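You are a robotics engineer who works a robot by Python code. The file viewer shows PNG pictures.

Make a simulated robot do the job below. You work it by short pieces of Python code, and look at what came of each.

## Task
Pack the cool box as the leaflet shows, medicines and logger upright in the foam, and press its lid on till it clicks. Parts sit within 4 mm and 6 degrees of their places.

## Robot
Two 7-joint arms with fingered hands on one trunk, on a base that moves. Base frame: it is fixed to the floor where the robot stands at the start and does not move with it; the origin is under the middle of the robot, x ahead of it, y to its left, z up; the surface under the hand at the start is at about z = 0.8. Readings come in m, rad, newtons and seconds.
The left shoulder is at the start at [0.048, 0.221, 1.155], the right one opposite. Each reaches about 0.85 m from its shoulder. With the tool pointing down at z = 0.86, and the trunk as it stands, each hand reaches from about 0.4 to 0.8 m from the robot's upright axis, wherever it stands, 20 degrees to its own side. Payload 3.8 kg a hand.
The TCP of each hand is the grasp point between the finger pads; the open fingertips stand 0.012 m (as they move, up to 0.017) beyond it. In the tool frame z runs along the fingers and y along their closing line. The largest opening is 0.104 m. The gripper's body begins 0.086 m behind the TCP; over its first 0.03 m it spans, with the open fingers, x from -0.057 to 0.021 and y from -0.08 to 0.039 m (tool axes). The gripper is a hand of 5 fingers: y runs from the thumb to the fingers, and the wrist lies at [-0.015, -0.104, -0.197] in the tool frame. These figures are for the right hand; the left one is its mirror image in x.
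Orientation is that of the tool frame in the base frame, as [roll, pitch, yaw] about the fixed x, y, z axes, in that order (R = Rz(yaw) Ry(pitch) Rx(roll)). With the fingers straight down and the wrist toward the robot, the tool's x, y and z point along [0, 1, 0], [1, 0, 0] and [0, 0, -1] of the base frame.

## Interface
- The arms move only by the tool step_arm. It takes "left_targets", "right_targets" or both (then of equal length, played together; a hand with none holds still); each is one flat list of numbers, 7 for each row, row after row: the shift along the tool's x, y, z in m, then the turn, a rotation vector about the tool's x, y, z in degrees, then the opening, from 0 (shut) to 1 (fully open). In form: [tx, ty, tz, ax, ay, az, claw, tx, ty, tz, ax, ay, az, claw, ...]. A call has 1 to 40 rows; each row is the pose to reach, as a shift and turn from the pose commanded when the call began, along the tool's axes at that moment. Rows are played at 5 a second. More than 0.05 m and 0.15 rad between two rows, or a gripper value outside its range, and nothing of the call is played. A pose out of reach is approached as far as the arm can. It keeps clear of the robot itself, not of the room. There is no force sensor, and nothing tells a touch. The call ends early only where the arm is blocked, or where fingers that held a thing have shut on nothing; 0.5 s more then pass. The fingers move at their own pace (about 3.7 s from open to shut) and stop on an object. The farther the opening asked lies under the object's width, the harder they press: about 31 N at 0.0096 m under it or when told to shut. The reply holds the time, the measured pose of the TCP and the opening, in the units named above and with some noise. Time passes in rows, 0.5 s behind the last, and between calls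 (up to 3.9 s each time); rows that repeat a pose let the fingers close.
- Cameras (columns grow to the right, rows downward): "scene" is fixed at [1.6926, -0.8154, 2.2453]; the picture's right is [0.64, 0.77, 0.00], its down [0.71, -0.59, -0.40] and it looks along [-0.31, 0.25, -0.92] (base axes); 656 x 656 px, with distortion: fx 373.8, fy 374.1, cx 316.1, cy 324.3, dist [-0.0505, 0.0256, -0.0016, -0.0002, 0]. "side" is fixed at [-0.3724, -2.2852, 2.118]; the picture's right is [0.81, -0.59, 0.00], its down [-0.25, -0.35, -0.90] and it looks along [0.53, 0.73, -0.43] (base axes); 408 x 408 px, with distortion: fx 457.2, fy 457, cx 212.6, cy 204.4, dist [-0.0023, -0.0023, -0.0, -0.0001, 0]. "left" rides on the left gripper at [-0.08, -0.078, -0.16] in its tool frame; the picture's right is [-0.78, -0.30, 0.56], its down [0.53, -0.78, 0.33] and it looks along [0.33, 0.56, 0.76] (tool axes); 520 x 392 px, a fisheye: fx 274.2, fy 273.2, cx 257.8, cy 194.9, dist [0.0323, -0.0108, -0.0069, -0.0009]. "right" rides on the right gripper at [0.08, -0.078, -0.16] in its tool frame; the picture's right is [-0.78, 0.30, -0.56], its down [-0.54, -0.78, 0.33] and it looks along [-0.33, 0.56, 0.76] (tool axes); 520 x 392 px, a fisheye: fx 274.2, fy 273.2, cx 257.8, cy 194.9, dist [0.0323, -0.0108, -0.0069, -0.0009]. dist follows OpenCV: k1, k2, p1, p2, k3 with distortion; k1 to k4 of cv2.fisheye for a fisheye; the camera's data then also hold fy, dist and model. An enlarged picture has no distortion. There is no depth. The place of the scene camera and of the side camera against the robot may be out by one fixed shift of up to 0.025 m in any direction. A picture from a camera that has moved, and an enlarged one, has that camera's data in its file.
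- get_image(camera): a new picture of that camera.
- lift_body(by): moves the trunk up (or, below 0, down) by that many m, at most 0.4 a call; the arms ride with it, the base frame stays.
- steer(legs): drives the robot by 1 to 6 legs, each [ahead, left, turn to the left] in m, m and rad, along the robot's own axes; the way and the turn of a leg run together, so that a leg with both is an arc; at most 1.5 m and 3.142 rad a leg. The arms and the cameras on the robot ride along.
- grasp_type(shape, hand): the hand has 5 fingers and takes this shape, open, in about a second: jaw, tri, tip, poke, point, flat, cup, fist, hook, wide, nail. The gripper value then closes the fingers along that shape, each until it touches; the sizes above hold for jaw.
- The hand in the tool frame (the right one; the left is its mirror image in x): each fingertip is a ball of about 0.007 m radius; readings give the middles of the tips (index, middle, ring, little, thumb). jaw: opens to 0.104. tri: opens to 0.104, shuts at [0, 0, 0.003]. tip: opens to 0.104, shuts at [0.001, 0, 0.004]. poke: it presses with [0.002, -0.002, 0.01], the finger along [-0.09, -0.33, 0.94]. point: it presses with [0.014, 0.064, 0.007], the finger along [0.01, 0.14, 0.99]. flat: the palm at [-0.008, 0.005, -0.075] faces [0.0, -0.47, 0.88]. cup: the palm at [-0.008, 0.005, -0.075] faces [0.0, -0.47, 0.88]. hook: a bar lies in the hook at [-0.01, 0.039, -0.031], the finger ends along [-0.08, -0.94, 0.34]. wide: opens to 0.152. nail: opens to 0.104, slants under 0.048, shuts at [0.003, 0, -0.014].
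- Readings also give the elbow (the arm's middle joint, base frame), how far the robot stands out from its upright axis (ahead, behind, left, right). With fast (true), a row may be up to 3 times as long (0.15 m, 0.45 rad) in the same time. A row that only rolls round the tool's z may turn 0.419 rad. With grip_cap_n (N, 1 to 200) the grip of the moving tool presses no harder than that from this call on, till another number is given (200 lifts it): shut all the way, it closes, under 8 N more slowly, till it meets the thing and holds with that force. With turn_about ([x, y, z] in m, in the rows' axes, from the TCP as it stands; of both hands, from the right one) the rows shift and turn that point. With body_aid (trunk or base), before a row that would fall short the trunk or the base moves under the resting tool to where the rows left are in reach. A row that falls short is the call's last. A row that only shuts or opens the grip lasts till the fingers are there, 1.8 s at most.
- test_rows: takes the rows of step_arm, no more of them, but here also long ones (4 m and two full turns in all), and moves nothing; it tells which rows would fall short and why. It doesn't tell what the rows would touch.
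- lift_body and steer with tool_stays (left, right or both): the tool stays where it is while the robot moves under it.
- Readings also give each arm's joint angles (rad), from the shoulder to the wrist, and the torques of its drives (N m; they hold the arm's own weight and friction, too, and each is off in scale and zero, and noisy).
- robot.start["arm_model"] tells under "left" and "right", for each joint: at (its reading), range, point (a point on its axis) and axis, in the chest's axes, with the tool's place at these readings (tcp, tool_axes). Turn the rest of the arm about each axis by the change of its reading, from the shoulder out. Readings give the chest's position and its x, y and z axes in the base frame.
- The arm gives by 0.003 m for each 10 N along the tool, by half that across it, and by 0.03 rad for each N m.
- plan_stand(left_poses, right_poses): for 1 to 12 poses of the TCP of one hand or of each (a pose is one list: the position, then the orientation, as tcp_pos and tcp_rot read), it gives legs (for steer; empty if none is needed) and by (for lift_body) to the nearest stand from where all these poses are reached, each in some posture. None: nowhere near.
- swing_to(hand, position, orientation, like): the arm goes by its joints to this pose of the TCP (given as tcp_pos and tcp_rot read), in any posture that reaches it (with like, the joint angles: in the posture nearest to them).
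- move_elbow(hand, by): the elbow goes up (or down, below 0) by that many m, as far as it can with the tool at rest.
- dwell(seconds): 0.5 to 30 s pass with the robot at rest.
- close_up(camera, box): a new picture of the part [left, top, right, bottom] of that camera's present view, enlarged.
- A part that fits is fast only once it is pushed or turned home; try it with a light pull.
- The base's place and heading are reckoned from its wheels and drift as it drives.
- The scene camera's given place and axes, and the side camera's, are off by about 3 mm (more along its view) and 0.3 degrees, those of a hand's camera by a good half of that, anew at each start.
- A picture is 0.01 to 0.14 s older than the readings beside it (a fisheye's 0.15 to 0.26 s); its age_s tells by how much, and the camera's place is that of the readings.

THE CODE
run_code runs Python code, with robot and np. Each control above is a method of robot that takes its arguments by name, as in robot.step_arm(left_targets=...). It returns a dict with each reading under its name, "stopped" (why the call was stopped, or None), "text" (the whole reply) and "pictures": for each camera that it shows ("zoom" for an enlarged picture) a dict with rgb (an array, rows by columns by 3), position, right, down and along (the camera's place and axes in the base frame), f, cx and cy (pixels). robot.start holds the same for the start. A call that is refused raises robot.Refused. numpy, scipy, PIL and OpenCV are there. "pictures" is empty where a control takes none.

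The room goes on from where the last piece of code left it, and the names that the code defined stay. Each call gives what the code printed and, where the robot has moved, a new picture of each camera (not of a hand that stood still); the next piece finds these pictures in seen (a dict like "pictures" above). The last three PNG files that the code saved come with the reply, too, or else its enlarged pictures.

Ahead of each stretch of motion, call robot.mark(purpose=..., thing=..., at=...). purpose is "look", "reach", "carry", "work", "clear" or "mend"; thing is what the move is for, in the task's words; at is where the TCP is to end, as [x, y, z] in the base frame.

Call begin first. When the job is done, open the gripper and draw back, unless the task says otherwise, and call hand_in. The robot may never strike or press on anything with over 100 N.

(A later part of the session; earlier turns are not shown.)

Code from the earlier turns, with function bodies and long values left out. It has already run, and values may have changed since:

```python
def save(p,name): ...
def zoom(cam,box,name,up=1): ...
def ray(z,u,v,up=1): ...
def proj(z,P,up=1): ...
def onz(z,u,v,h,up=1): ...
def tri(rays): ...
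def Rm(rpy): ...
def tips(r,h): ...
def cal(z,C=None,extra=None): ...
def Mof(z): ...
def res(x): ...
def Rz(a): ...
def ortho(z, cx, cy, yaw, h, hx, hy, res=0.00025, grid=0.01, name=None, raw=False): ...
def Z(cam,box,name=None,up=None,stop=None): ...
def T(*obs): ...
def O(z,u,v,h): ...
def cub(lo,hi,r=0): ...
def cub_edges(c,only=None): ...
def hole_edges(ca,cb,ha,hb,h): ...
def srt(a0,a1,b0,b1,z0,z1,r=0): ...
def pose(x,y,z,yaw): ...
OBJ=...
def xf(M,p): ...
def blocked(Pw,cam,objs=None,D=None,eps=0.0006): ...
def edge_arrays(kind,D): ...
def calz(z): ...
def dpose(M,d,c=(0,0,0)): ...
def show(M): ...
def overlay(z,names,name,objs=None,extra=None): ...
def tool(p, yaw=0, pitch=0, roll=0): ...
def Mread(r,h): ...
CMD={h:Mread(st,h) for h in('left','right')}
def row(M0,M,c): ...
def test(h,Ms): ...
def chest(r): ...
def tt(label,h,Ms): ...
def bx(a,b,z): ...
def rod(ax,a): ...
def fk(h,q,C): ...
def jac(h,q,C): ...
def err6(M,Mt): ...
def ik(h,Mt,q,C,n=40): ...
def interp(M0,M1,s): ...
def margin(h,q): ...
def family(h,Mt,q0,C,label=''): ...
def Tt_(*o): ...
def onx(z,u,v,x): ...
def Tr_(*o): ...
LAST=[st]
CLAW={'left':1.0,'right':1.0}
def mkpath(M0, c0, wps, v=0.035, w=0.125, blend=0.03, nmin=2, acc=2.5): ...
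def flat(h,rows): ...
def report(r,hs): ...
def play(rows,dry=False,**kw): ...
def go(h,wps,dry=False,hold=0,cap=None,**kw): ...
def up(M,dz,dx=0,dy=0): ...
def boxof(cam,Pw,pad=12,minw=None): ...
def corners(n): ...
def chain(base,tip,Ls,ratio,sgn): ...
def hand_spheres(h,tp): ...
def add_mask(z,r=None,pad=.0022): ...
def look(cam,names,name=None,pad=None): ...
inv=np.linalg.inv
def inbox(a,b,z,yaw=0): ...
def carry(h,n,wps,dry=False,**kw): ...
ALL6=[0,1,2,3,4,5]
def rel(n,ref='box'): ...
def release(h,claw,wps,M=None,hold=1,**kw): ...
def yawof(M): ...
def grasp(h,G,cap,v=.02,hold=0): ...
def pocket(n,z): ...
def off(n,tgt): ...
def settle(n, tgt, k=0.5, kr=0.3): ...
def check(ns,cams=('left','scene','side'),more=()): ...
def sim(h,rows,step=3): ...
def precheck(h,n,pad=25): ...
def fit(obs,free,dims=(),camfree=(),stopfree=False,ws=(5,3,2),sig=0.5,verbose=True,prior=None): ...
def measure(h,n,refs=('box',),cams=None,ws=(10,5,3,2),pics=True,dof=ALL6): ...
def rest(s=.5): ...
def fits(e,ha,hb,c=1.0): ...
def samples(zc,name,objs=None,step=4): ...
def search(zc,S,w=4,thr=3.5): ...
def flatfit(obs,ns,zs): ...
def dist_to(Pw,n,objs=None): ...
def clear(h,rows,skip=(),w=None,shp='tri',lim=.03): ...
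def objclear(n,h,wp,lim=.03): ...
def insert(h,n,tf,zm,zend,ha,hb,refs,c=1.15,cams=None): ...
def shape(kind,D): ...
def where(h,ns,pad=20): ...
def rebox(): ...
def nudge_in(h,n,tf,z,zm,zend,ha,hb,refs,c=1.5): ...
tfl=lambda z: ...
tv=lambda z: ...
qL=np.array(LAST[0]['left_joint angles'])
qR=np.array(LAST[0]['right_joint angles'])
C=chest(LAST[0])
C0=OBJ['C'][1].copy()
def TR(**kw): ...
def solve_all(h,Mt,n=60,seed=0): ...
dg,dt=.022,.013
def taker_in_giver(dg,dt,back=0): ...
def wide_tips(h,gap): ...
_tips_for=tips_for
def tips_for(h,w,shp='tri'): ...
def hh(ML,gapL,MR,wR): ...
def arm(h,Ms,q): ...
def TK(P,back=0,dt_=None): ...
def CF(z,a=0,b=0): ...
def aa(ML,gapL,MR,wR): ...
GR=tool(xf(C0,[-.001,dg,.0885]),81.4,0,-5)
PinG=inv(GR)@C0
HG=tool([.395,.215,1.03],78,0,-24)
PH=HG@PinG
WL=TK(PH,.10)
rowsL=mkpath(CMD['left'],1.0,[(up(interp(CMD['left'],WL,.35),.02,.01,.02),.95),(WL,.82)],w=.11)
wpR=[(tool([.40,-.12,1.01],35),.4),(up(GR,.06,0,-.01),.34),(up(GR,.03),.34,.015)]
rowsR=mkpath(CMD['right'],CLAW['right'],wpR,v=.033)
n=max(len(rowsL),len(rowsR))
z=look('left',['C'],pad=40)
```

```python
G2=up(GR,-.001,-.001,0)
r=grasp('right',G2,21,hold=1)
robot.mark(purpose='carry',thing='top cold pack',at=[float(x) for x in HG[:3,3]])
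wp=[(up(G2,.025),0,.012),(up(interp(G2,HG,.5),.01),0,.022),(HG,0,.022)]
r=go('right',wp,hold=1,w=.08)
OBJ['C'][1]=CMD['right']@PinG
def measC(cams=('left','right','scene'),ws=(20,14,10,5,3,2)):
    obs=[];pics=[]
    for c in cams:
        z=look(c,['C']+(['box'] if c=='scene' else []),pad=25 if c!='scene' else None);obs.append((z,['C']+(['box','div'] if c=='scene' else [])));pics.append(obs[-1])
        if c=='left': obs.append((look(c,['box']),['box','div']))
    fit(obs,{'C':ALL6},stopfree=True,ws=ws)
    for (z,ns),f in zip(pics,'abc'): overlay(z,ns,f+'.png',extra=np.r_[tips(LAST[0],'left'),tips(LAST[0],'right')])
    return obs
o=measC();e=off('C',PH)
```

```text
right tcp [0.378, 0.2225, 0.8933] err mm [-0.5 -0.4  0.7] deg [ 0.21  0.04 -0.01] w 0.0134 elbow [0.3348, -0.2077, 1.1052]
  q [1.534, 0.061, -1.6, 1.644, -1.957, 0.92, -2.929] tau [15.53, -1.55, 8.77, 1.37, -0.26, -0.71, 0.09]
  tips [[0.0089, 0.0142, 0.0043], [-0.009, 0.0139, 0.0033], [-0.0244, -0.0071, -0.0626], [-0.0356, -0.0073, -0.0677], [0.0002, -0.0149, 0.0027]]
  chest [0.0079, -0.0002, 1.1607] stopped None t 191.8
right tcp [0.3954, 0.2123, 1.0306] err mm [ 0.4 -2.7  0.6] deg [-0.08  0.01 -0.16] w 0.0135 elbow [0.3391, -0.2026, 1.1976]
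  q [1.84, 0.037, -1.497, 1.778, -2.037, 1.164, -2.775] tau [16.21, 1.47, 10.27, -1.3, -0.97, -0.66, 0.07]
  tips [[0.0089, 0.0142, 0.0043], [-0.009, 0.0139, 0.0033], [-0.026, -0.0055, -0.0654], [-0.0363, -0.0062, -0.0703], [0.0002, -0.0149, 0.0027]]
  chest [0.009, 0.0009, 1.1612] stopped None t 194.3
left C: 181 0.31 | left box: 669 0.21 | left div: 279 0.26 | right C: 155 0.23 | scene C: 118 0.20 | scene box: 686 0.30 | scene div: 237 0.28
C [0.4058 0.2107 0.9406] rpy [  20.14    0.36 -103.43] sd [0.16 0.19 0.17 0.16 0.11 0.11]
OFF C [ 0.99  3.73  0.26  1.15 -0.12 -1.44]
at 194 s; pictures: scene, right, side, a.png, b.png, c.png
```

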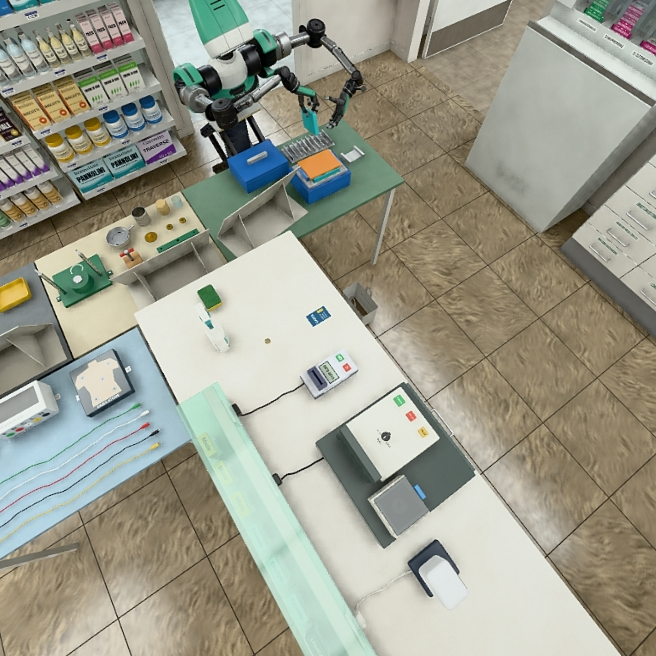

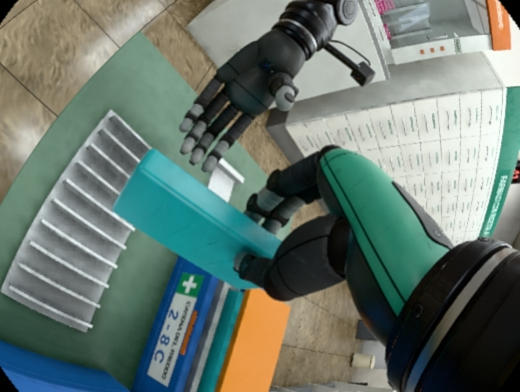

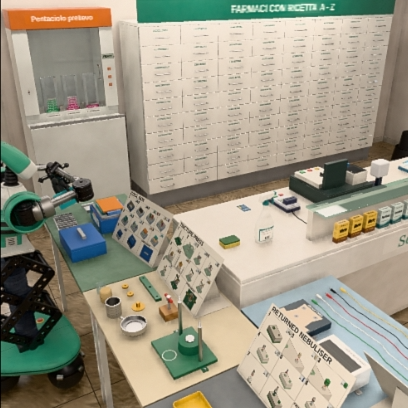

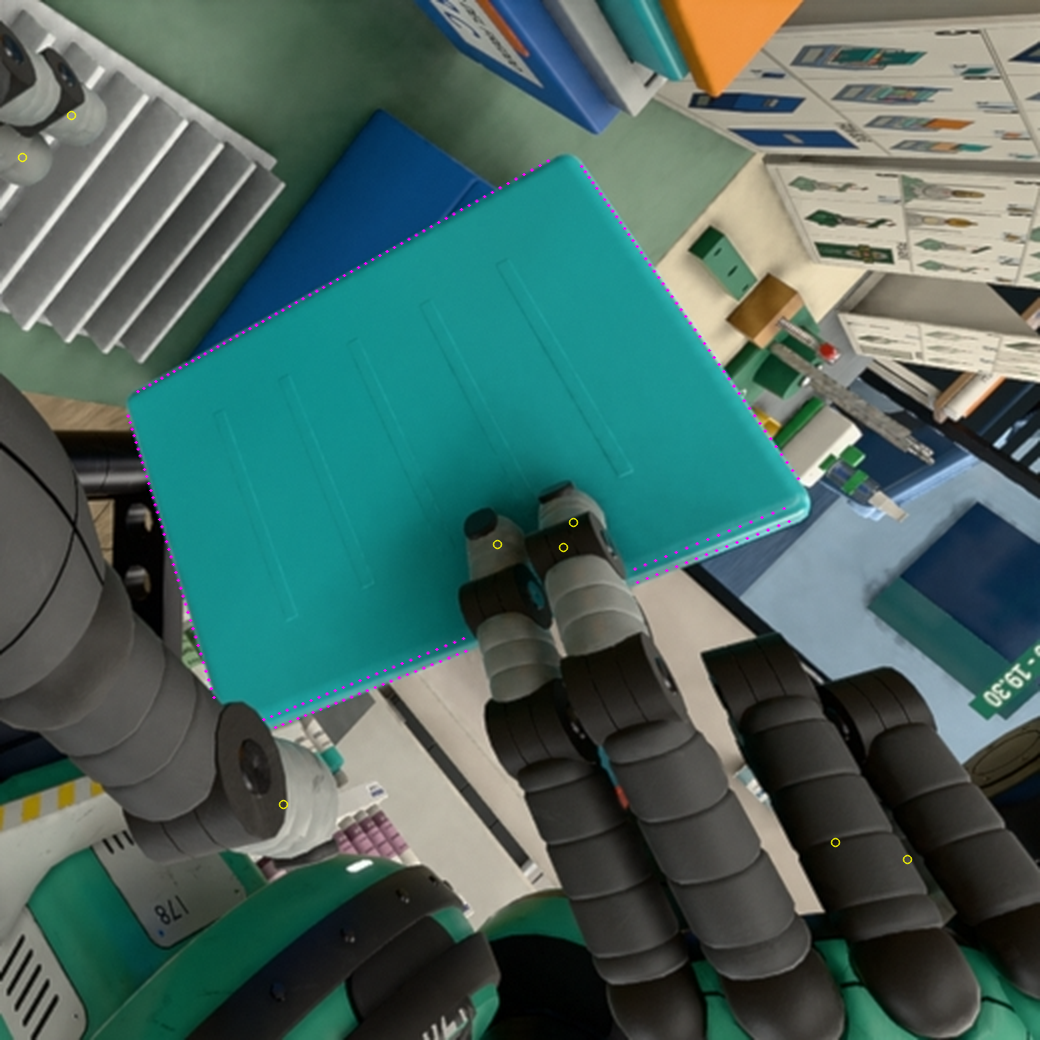

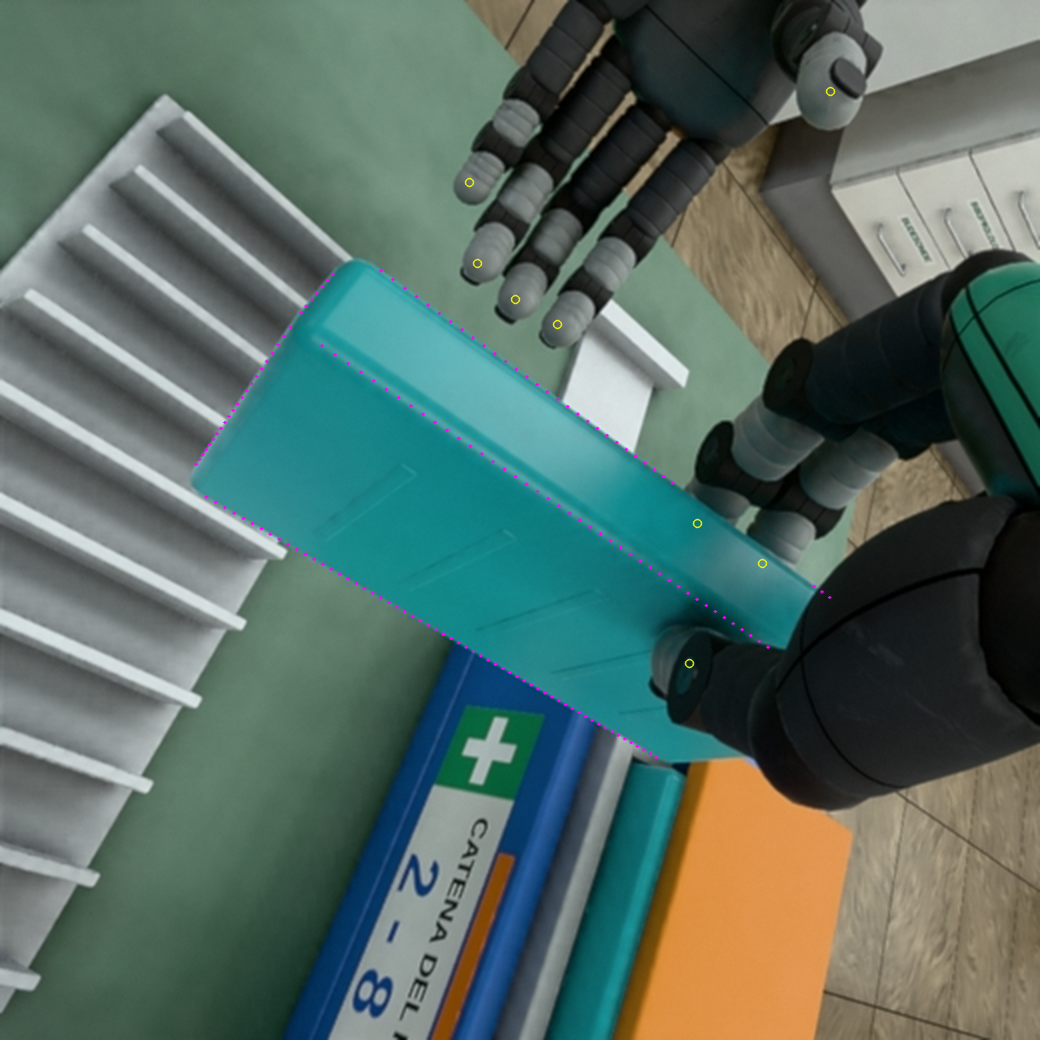

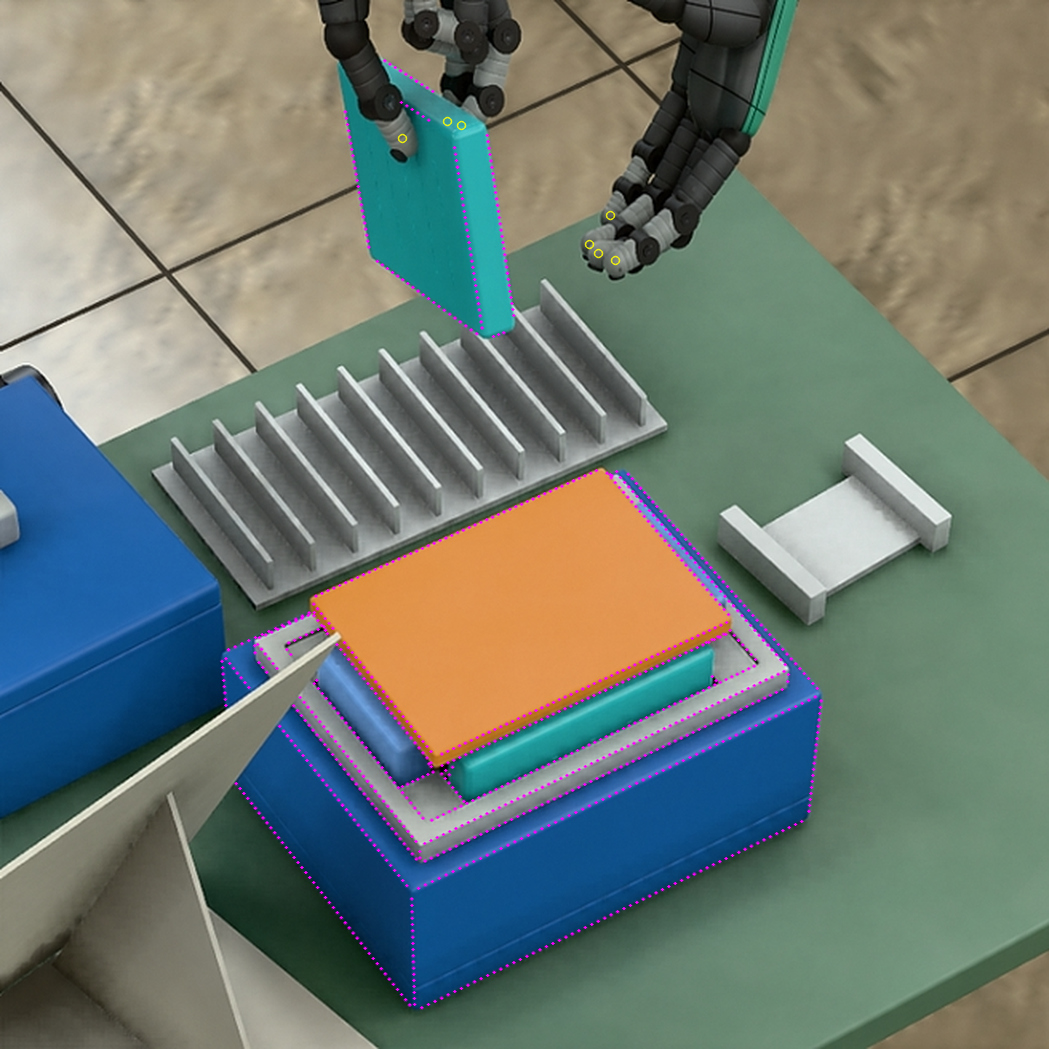

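```python
P1=OBJ['C'][1].copy();MR=Mread(LAST[0],'right')
print('giver in pack',(inv(P1)@MR)[:3,3].round(4))
for d_ in(.010,.012,.014): print(d_,[hh(TK(P1,b,d_),g,MR,.016)[0] for b,g in((0,.099),(0,.115),(.02,.115))])
dt=.012
print(TR(left=[TK(P1,.03),TK(P1)]))
robot.mark(purpose='reach',thing='top cold pack',at=[float(x) for x in TK(P1)[:3,3]])
r=go('left',[(TK(P1,.028),.76,.02)],hold=1,acc=2)
o=measC();e=off('C',P1)
def seen_tcp(h,z):
    zc=calz(z);z0=cal(z);Mc=np.eye(4);Mc[:3,:3]=Mof(zc);Mc[:3,3]=zc['position'];M0=np.eye(4);M0[:3,:3]=Mof(z0);M0[:3,3]=z0['position']
    return Mc@inv(M0)@Mread(LAST[0],h)
ML=seen_tcp('left',o[0][0]);print('left in pack',(inv(OBJ['C'][1])@ML)[:3,3].round(4),'cmd',(inv(OBJ['C'][1])@CMD['left'])[:3,3].round(4))
```

```text
giver in pack [0.0003 0.0211 0.0881]
0.01 [0.0024, 0.0018, 0.0027]
0.012 [0.0044, 0.0037, 0.0047]
0.014 [0.0063, 0.0057, 0.0067]
every row is in reach
left tcp [0.3858, 0.2481, 0.9826] err mm [ 0.5  0.9 -0.7] deg [-0.02  0.03 -0.06] w 0.1166 elbow [0.0642, 0.5139, 1.1472]
  q [1.721, 1.604, -1.808, 1.888, 2.498, -1.197, 1.14] tau [7.11, -0.38, 7.41, 1.1, 0.83, -0.02, 0.01]
  tips [[-0.0062, 0.064, -0.0008], [0.0105, 0.065, 0.0], [0.0275, 0.0661, -0.0021], [0.0441, 0.0624, -0.0231], [-0.0002, -0.0652, -0.0014]]
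  chest [0.009, 0.0009, 1.1612] stopped None t 196.2
left C: 119 0.40 | left box: 575 0.23 | left div: 307 0.23 | right C: 125 0.22 | scene C: 88 0.30 | scene box: 686 0.29 | scene div: 237 0.30
C [0.4061 0.2125 0.9407] rpy [  20.34    2.2  -105.54] sd [0.19 0.21 0.19 0.16 0.11 0.12]
OFF C [-1.86 -0.11  0.15  0.23  1.   -2.62]
left in pack [-0.0294 -0.0129  0.0474] cmd [-0.0294 -0.013   0.0491]
at 196 s; pictures: scene, left, side, a.png, b.png, c.png
```

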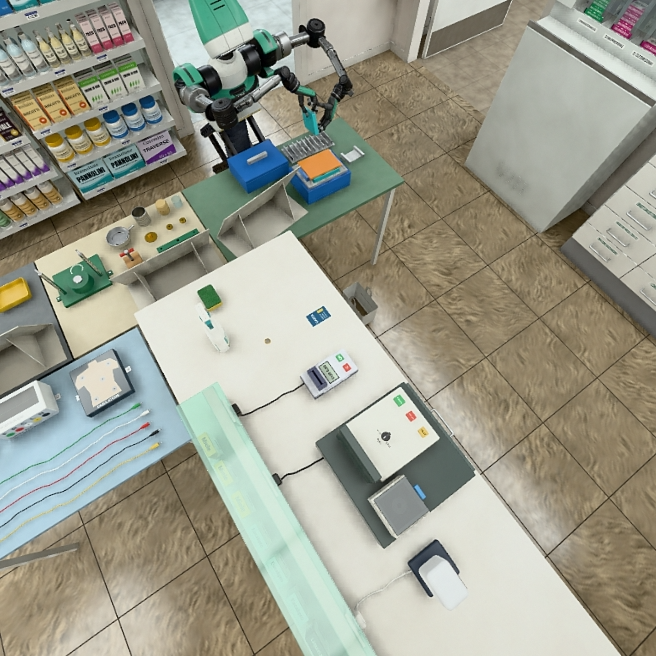

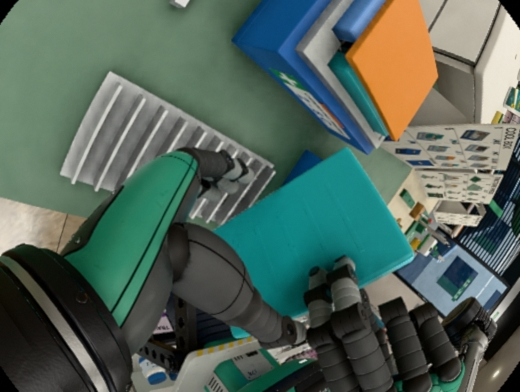

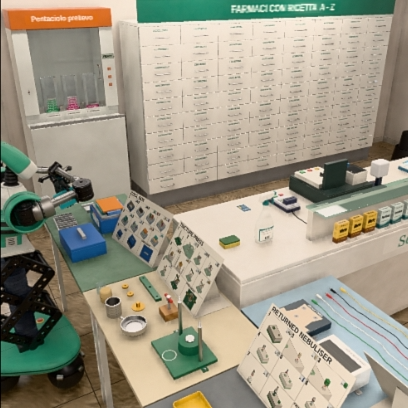

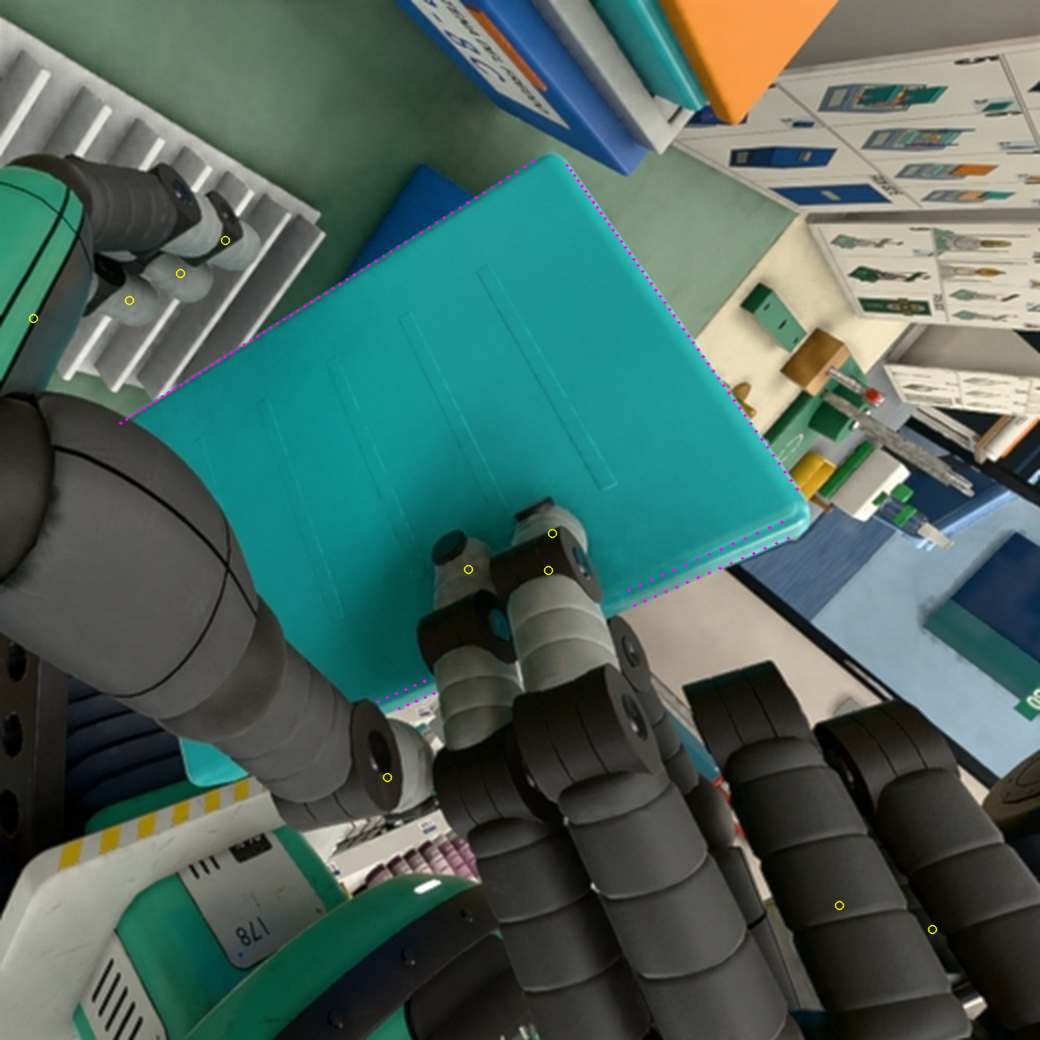

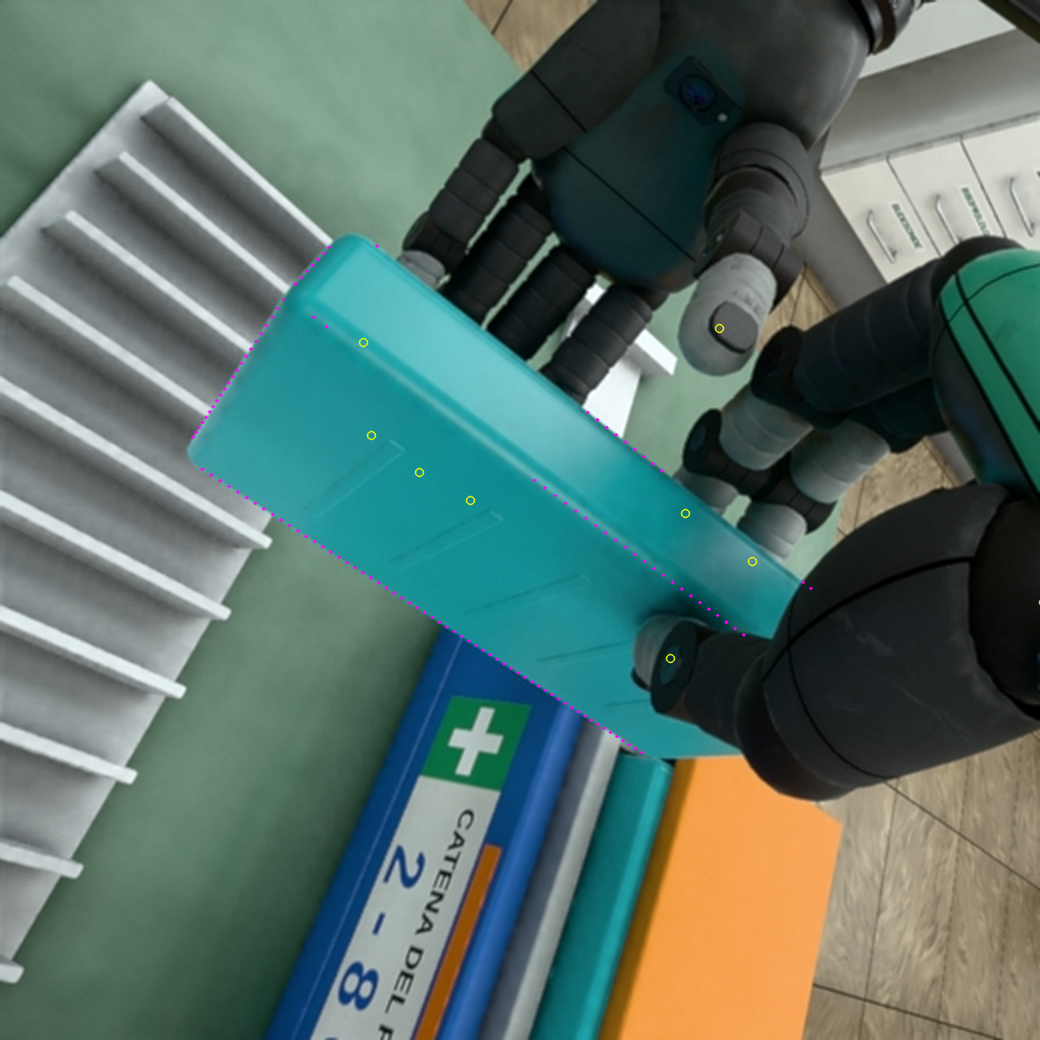

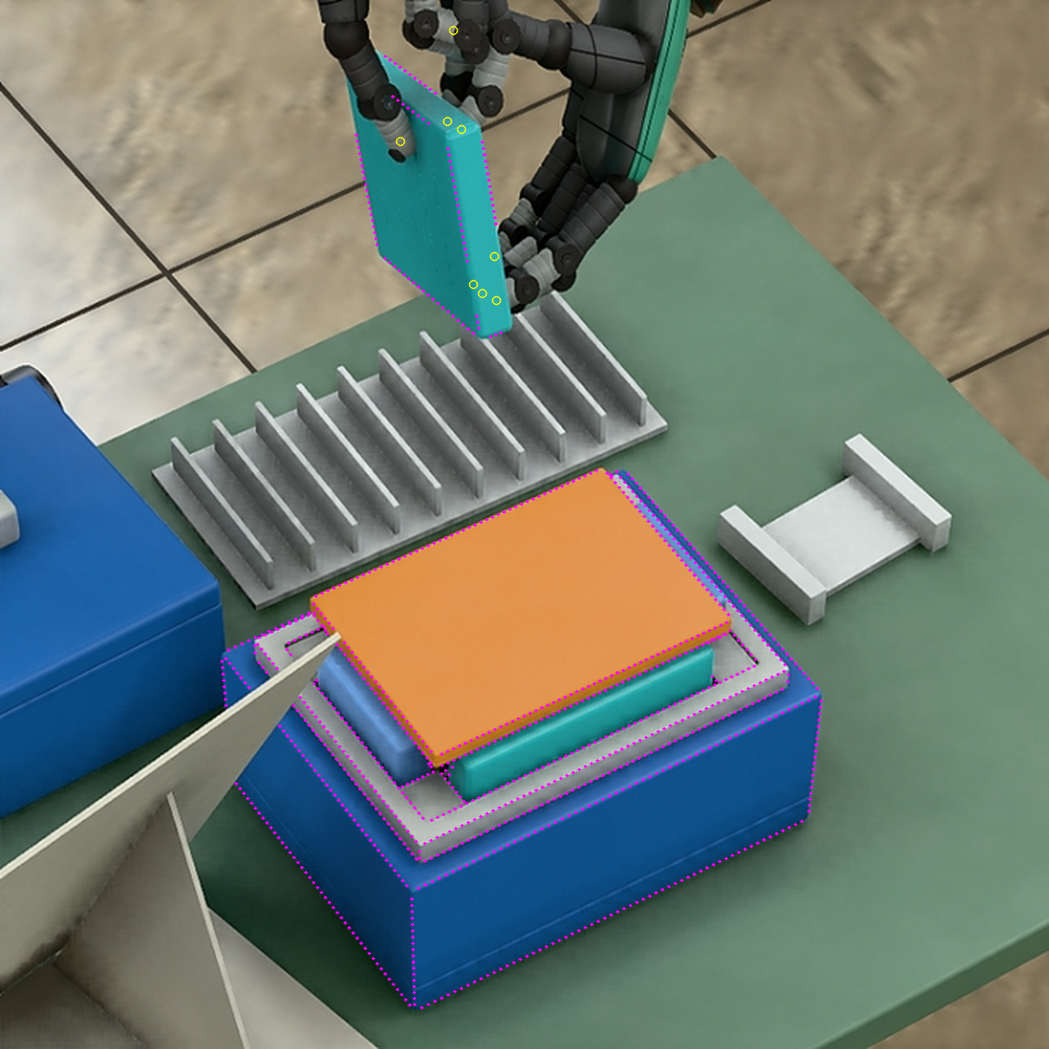

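```python
P2=interp(P1,OBJ['C'][1],.6)
GT=TK(P2@pose(0,0,.0013,0),-.0008,.0125)
r=grasp('left',GT,24,v=.012,hold=1)
o=measC();e=off('C',P2)
ML=seen_tcp('left',o[0][0]);print('left in pack',(inv(OBJ['C'][1])@ML)[:3,3].round(4))
print('tips in pack',(xf(inv(OBJ['C'][1])@ML,np.array(LAST[0]['left_fingertips']))*1000).round(1))
report(r,['right'])
```

```text
left tcp [0.3779, 0.2217, 0.9852] err mm [0.1 1.4 1. ] deg [ 0.05 -0.03  0.1 ] w 0.0991 elbow [0.0685, 0.5129, 1.1481]
  q [1.712, 1.593, -1.791, 1.965, 2.457, -1.147, 1.196] tau [7.42, -1.44, 7.33, 1.52, 1.47, -0.04, -0.09]
  tips [[-0.0069, 0.0577, 0.0035], [0.012, 0.0534, 0.0051], [0.0269, 0.0544, 0.0], [0.0422, 0.0469, -0.0142], [0.0002, -0.0569, 0.0024]]
  chest [0.009, 0.0009, 1.1612] stopped None t 198.9
left C: 100 0.18 | left box: 542 0.19 | left div: 288 0.26 | right C: 107 0.27 | scene C: 63 0.17 | scene box: 686 0.30 | scene div: 237 0.27
C [0.406  0.2106 0.9417] rpy [  19.95    1.1  -104.83] sd [0.15 0.18 0.19 0.13 0.1  0.1 ]
OFF C [ 1.14  0.69  0.82 -0.32 -0.38 -0.  ]
left in pack [-0.0038 -0.0131  0.0496]
tips in pack [[ -1.   -6.   -8.1]
 [  0.7 -24.9  -3.9]
 [ -4.4 -39.8  -4.9]
 [-18.5 -55.2   2.7]
 [ -0.8 -13.5 106.4]]
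right tcp [0.3952, 0.2124, 1.0311] err mm [ 0.2 -2.6  1.1] deg [-0.19  0.03 -0.15] w 0.0127 elbow [0.3391, -0.2026, 1.1976]
  q [1.841, 0.035, -1.496, 1.777, -2.033, 1.166, -2.775] tau [14.82, 0.28, 9.75, -1.0, -1.05, -1.12, 0.12]
  tips [[0.0074, 0.0132, 0.0039], [-0.0105, 0.0114, 0.004], [-0.0252, -0.0035, -0.0647], [-0.0363, -0.0062, -0.0703], [-0.0006, -0.0166, 0.0032]]
  chest [0.009, 0.0009, 1.1612] stopped None t 198.9
at 199 s; pictures: scene, left, side, a.png, b.png, c.png
```

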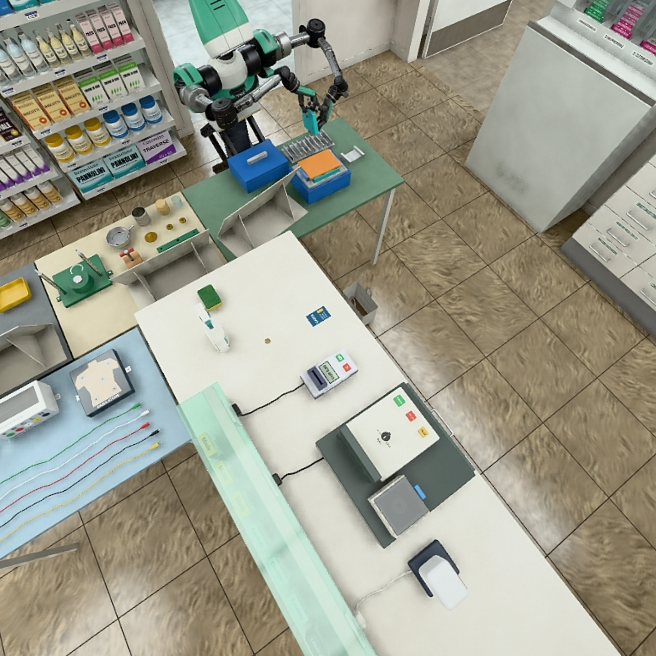

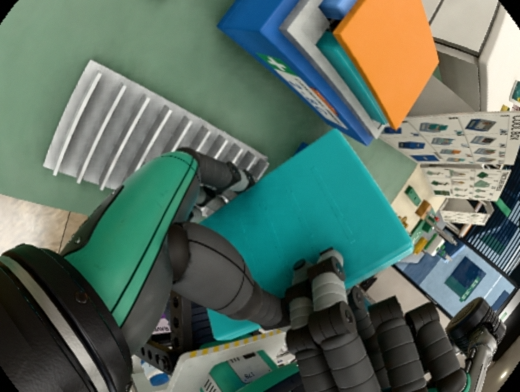

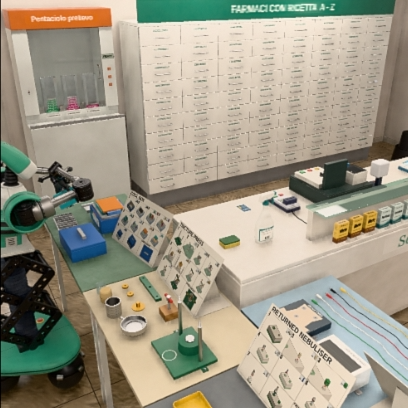

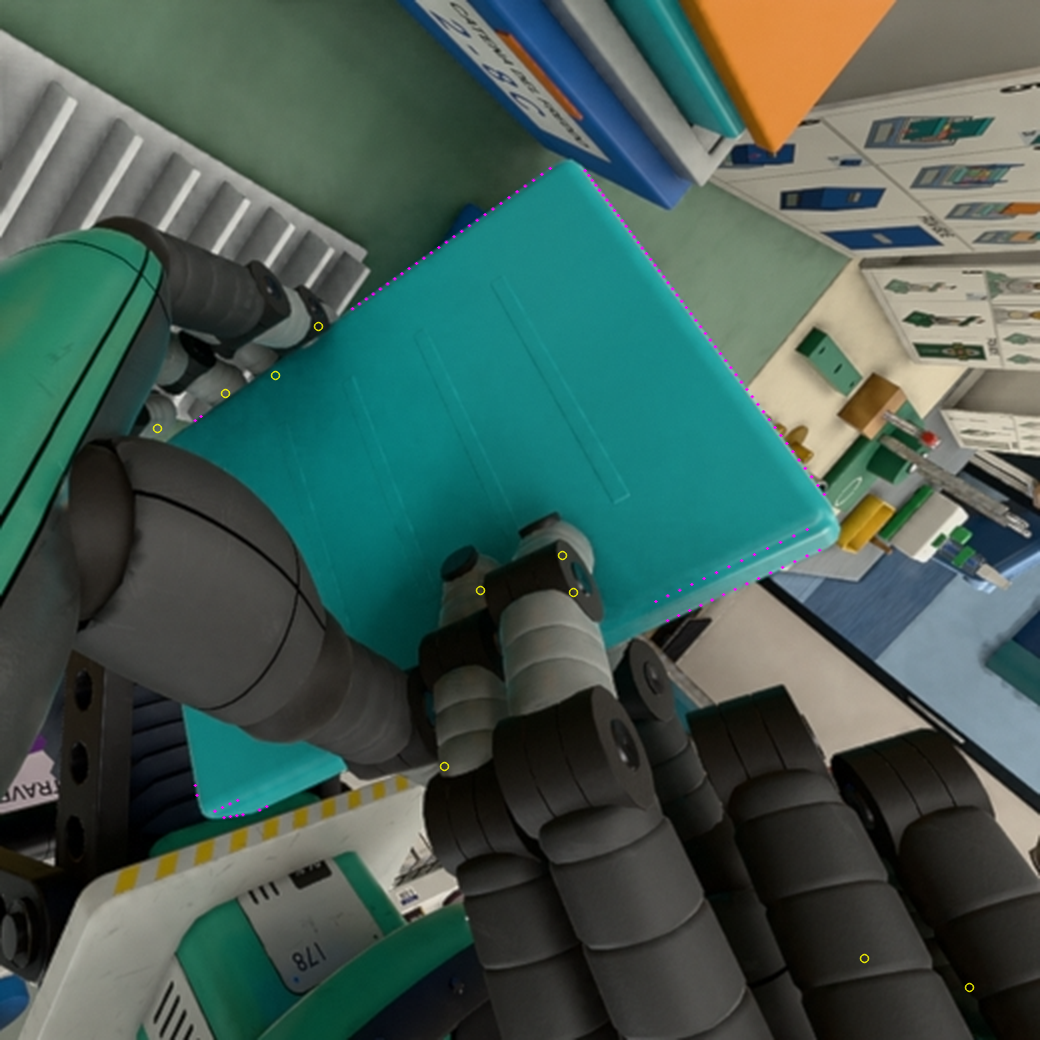

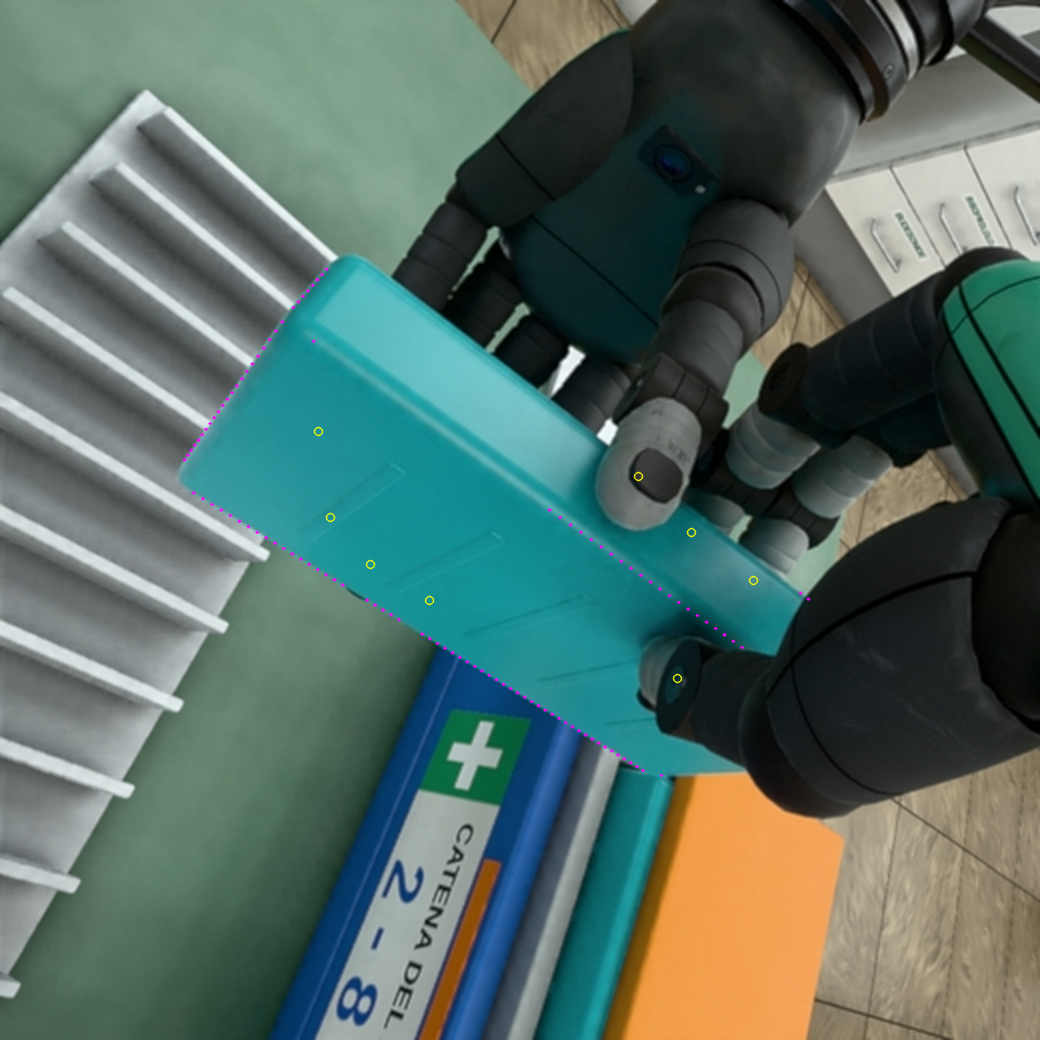

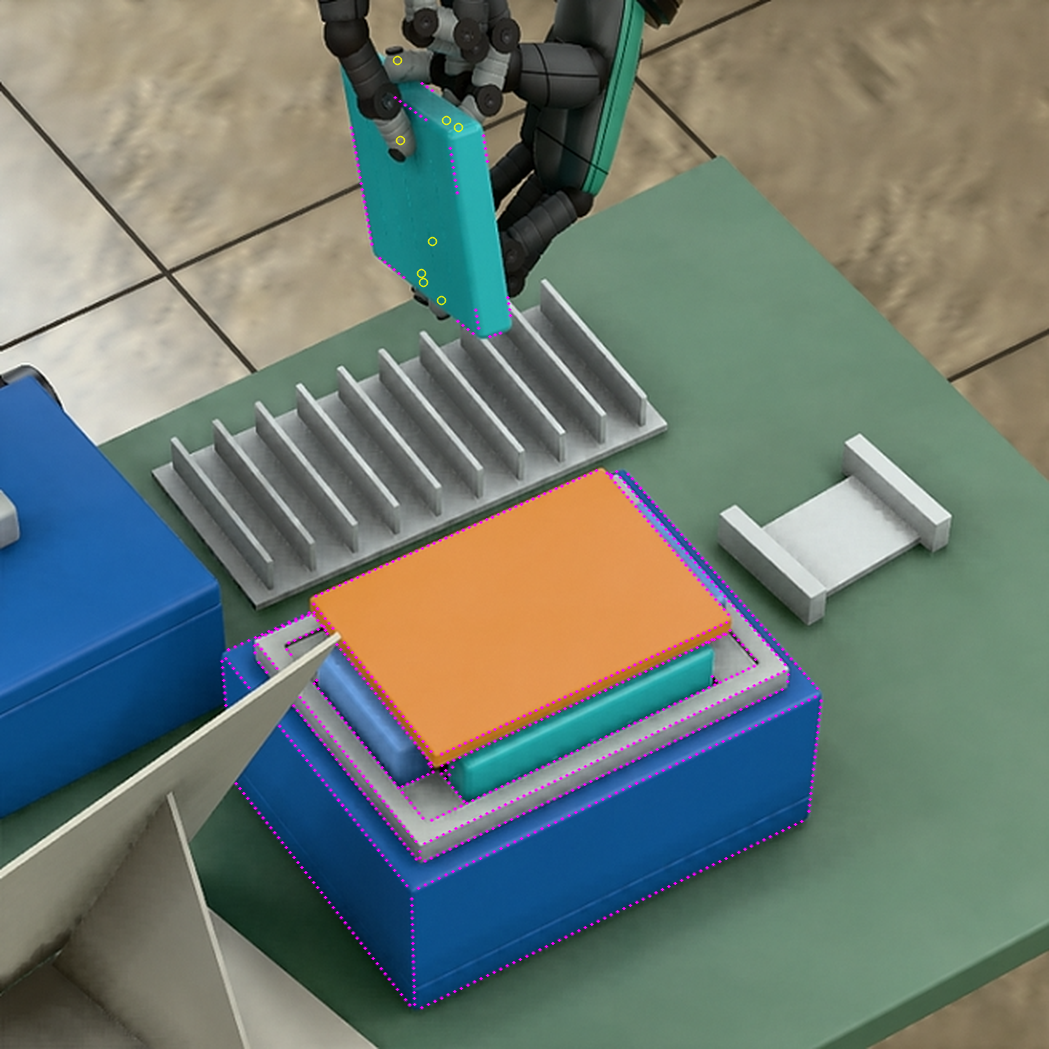

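```python
P3=OBJ['C'][1].copy();M=CMD['right'];dv=P3[:3,:3]@np.array([0,.012,.034])
M1=M.copy();M1[:3,3]+=dv
print([hh(CMD['left'],.099,m,.032)[0] for m in(M,interp(M,M1,.3),M1)])
robot.mark(purpose='clear',thing='top cold pack',at=[float(x) for x in M1[:3,3]])
r=release('right',.31,[(M1,.33,.014)],M=M,hold=1,acc=1.3)
o=measC();e=off('C',P3);report(r,['left'])
ML=seen_tcp('left',o[0][0])
print('tips in pack',(xf(inv(OBJ['C'][1])@ML,np.array(LAST[0]['left_fingertips']))*1000).round(1))
```

```text
[0.0018, 0.007, 0.02]
right tcp [0.3937, 0.2143, 1.0666] err mm [-0.8 -0.1  0.6] deg [-0.19  0.03 -0.15] w 0.0351 elbow [0.3341, -0.2014, 1.2135]
  q [1.892, 0.03, -1.436, 1.749, -1.958, 1.203, -2.815] tau [14.78, 0.66, 8.8, -1.87, -0.76, -0.58, 0.06]
  tips [[0.0084, 0.0244, 0.0044], [-0.0097, 0.0237, 0.0034], [-0.0249, -0.007, -0.0557], [-0.0374, -0.0071, -0.0611], [0.0002, -0.0252, 0.003]]
  chest [0.0089, 0.0009, 1.1612] stopped None t 201.3
left C: 123 0.19 | left box: 546 0.21 | left div: 287 0.25 | right C: 130 0.14 | scene C: 80 0.23 | scene box: 686 0.29 | scene div: 237 0.29
C [0.4062 0.2099 0.9403] rpy [  19.81    1.85 -105.49] sd [0.14 0.18 0.18 0.12 0.09 0.1 ]
OFF C [ 0.6  -0.2  -1.4  -0.12  0.48 -0.87]
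left tcp [0.3784, 0.2204, 0.9835] err mm [ 0.6  0.1 -0.7] deg [0.19 0.28 0.  ] w 0.0969 elbow [0.07, 0.5147, 1.1483]
  q [1.712, 1.592, -1.791, 1.967, 2.456, -1.147, 1.197] tau [8.48, -0.35, 7.95, 1.1, 1.4, 0.12, -0.01]
  tips [[-0.0063, 0.0579, 0.0029], [0.011, 0.0564, 0.0034], [0.0282, 0.0562, 0.0002], [0.0415, 0.048, -0.014], [-0.0002, -0.0549, 0.0024]]
  chest [0.0089, 0.0009, 1.1612] stopped None t 201.3
tips in pack [[ -0.7  -7.8  -8.8]
 [  0.  -25.1  -7.3]
 [ -2.9 -42.3  -7.1]
 [-16.9 -55.8   1.1]
 [ -1.  -13.9 104. ]]
at 201 s; pictures: scene, right, side, a.png, b.png, c.png
```

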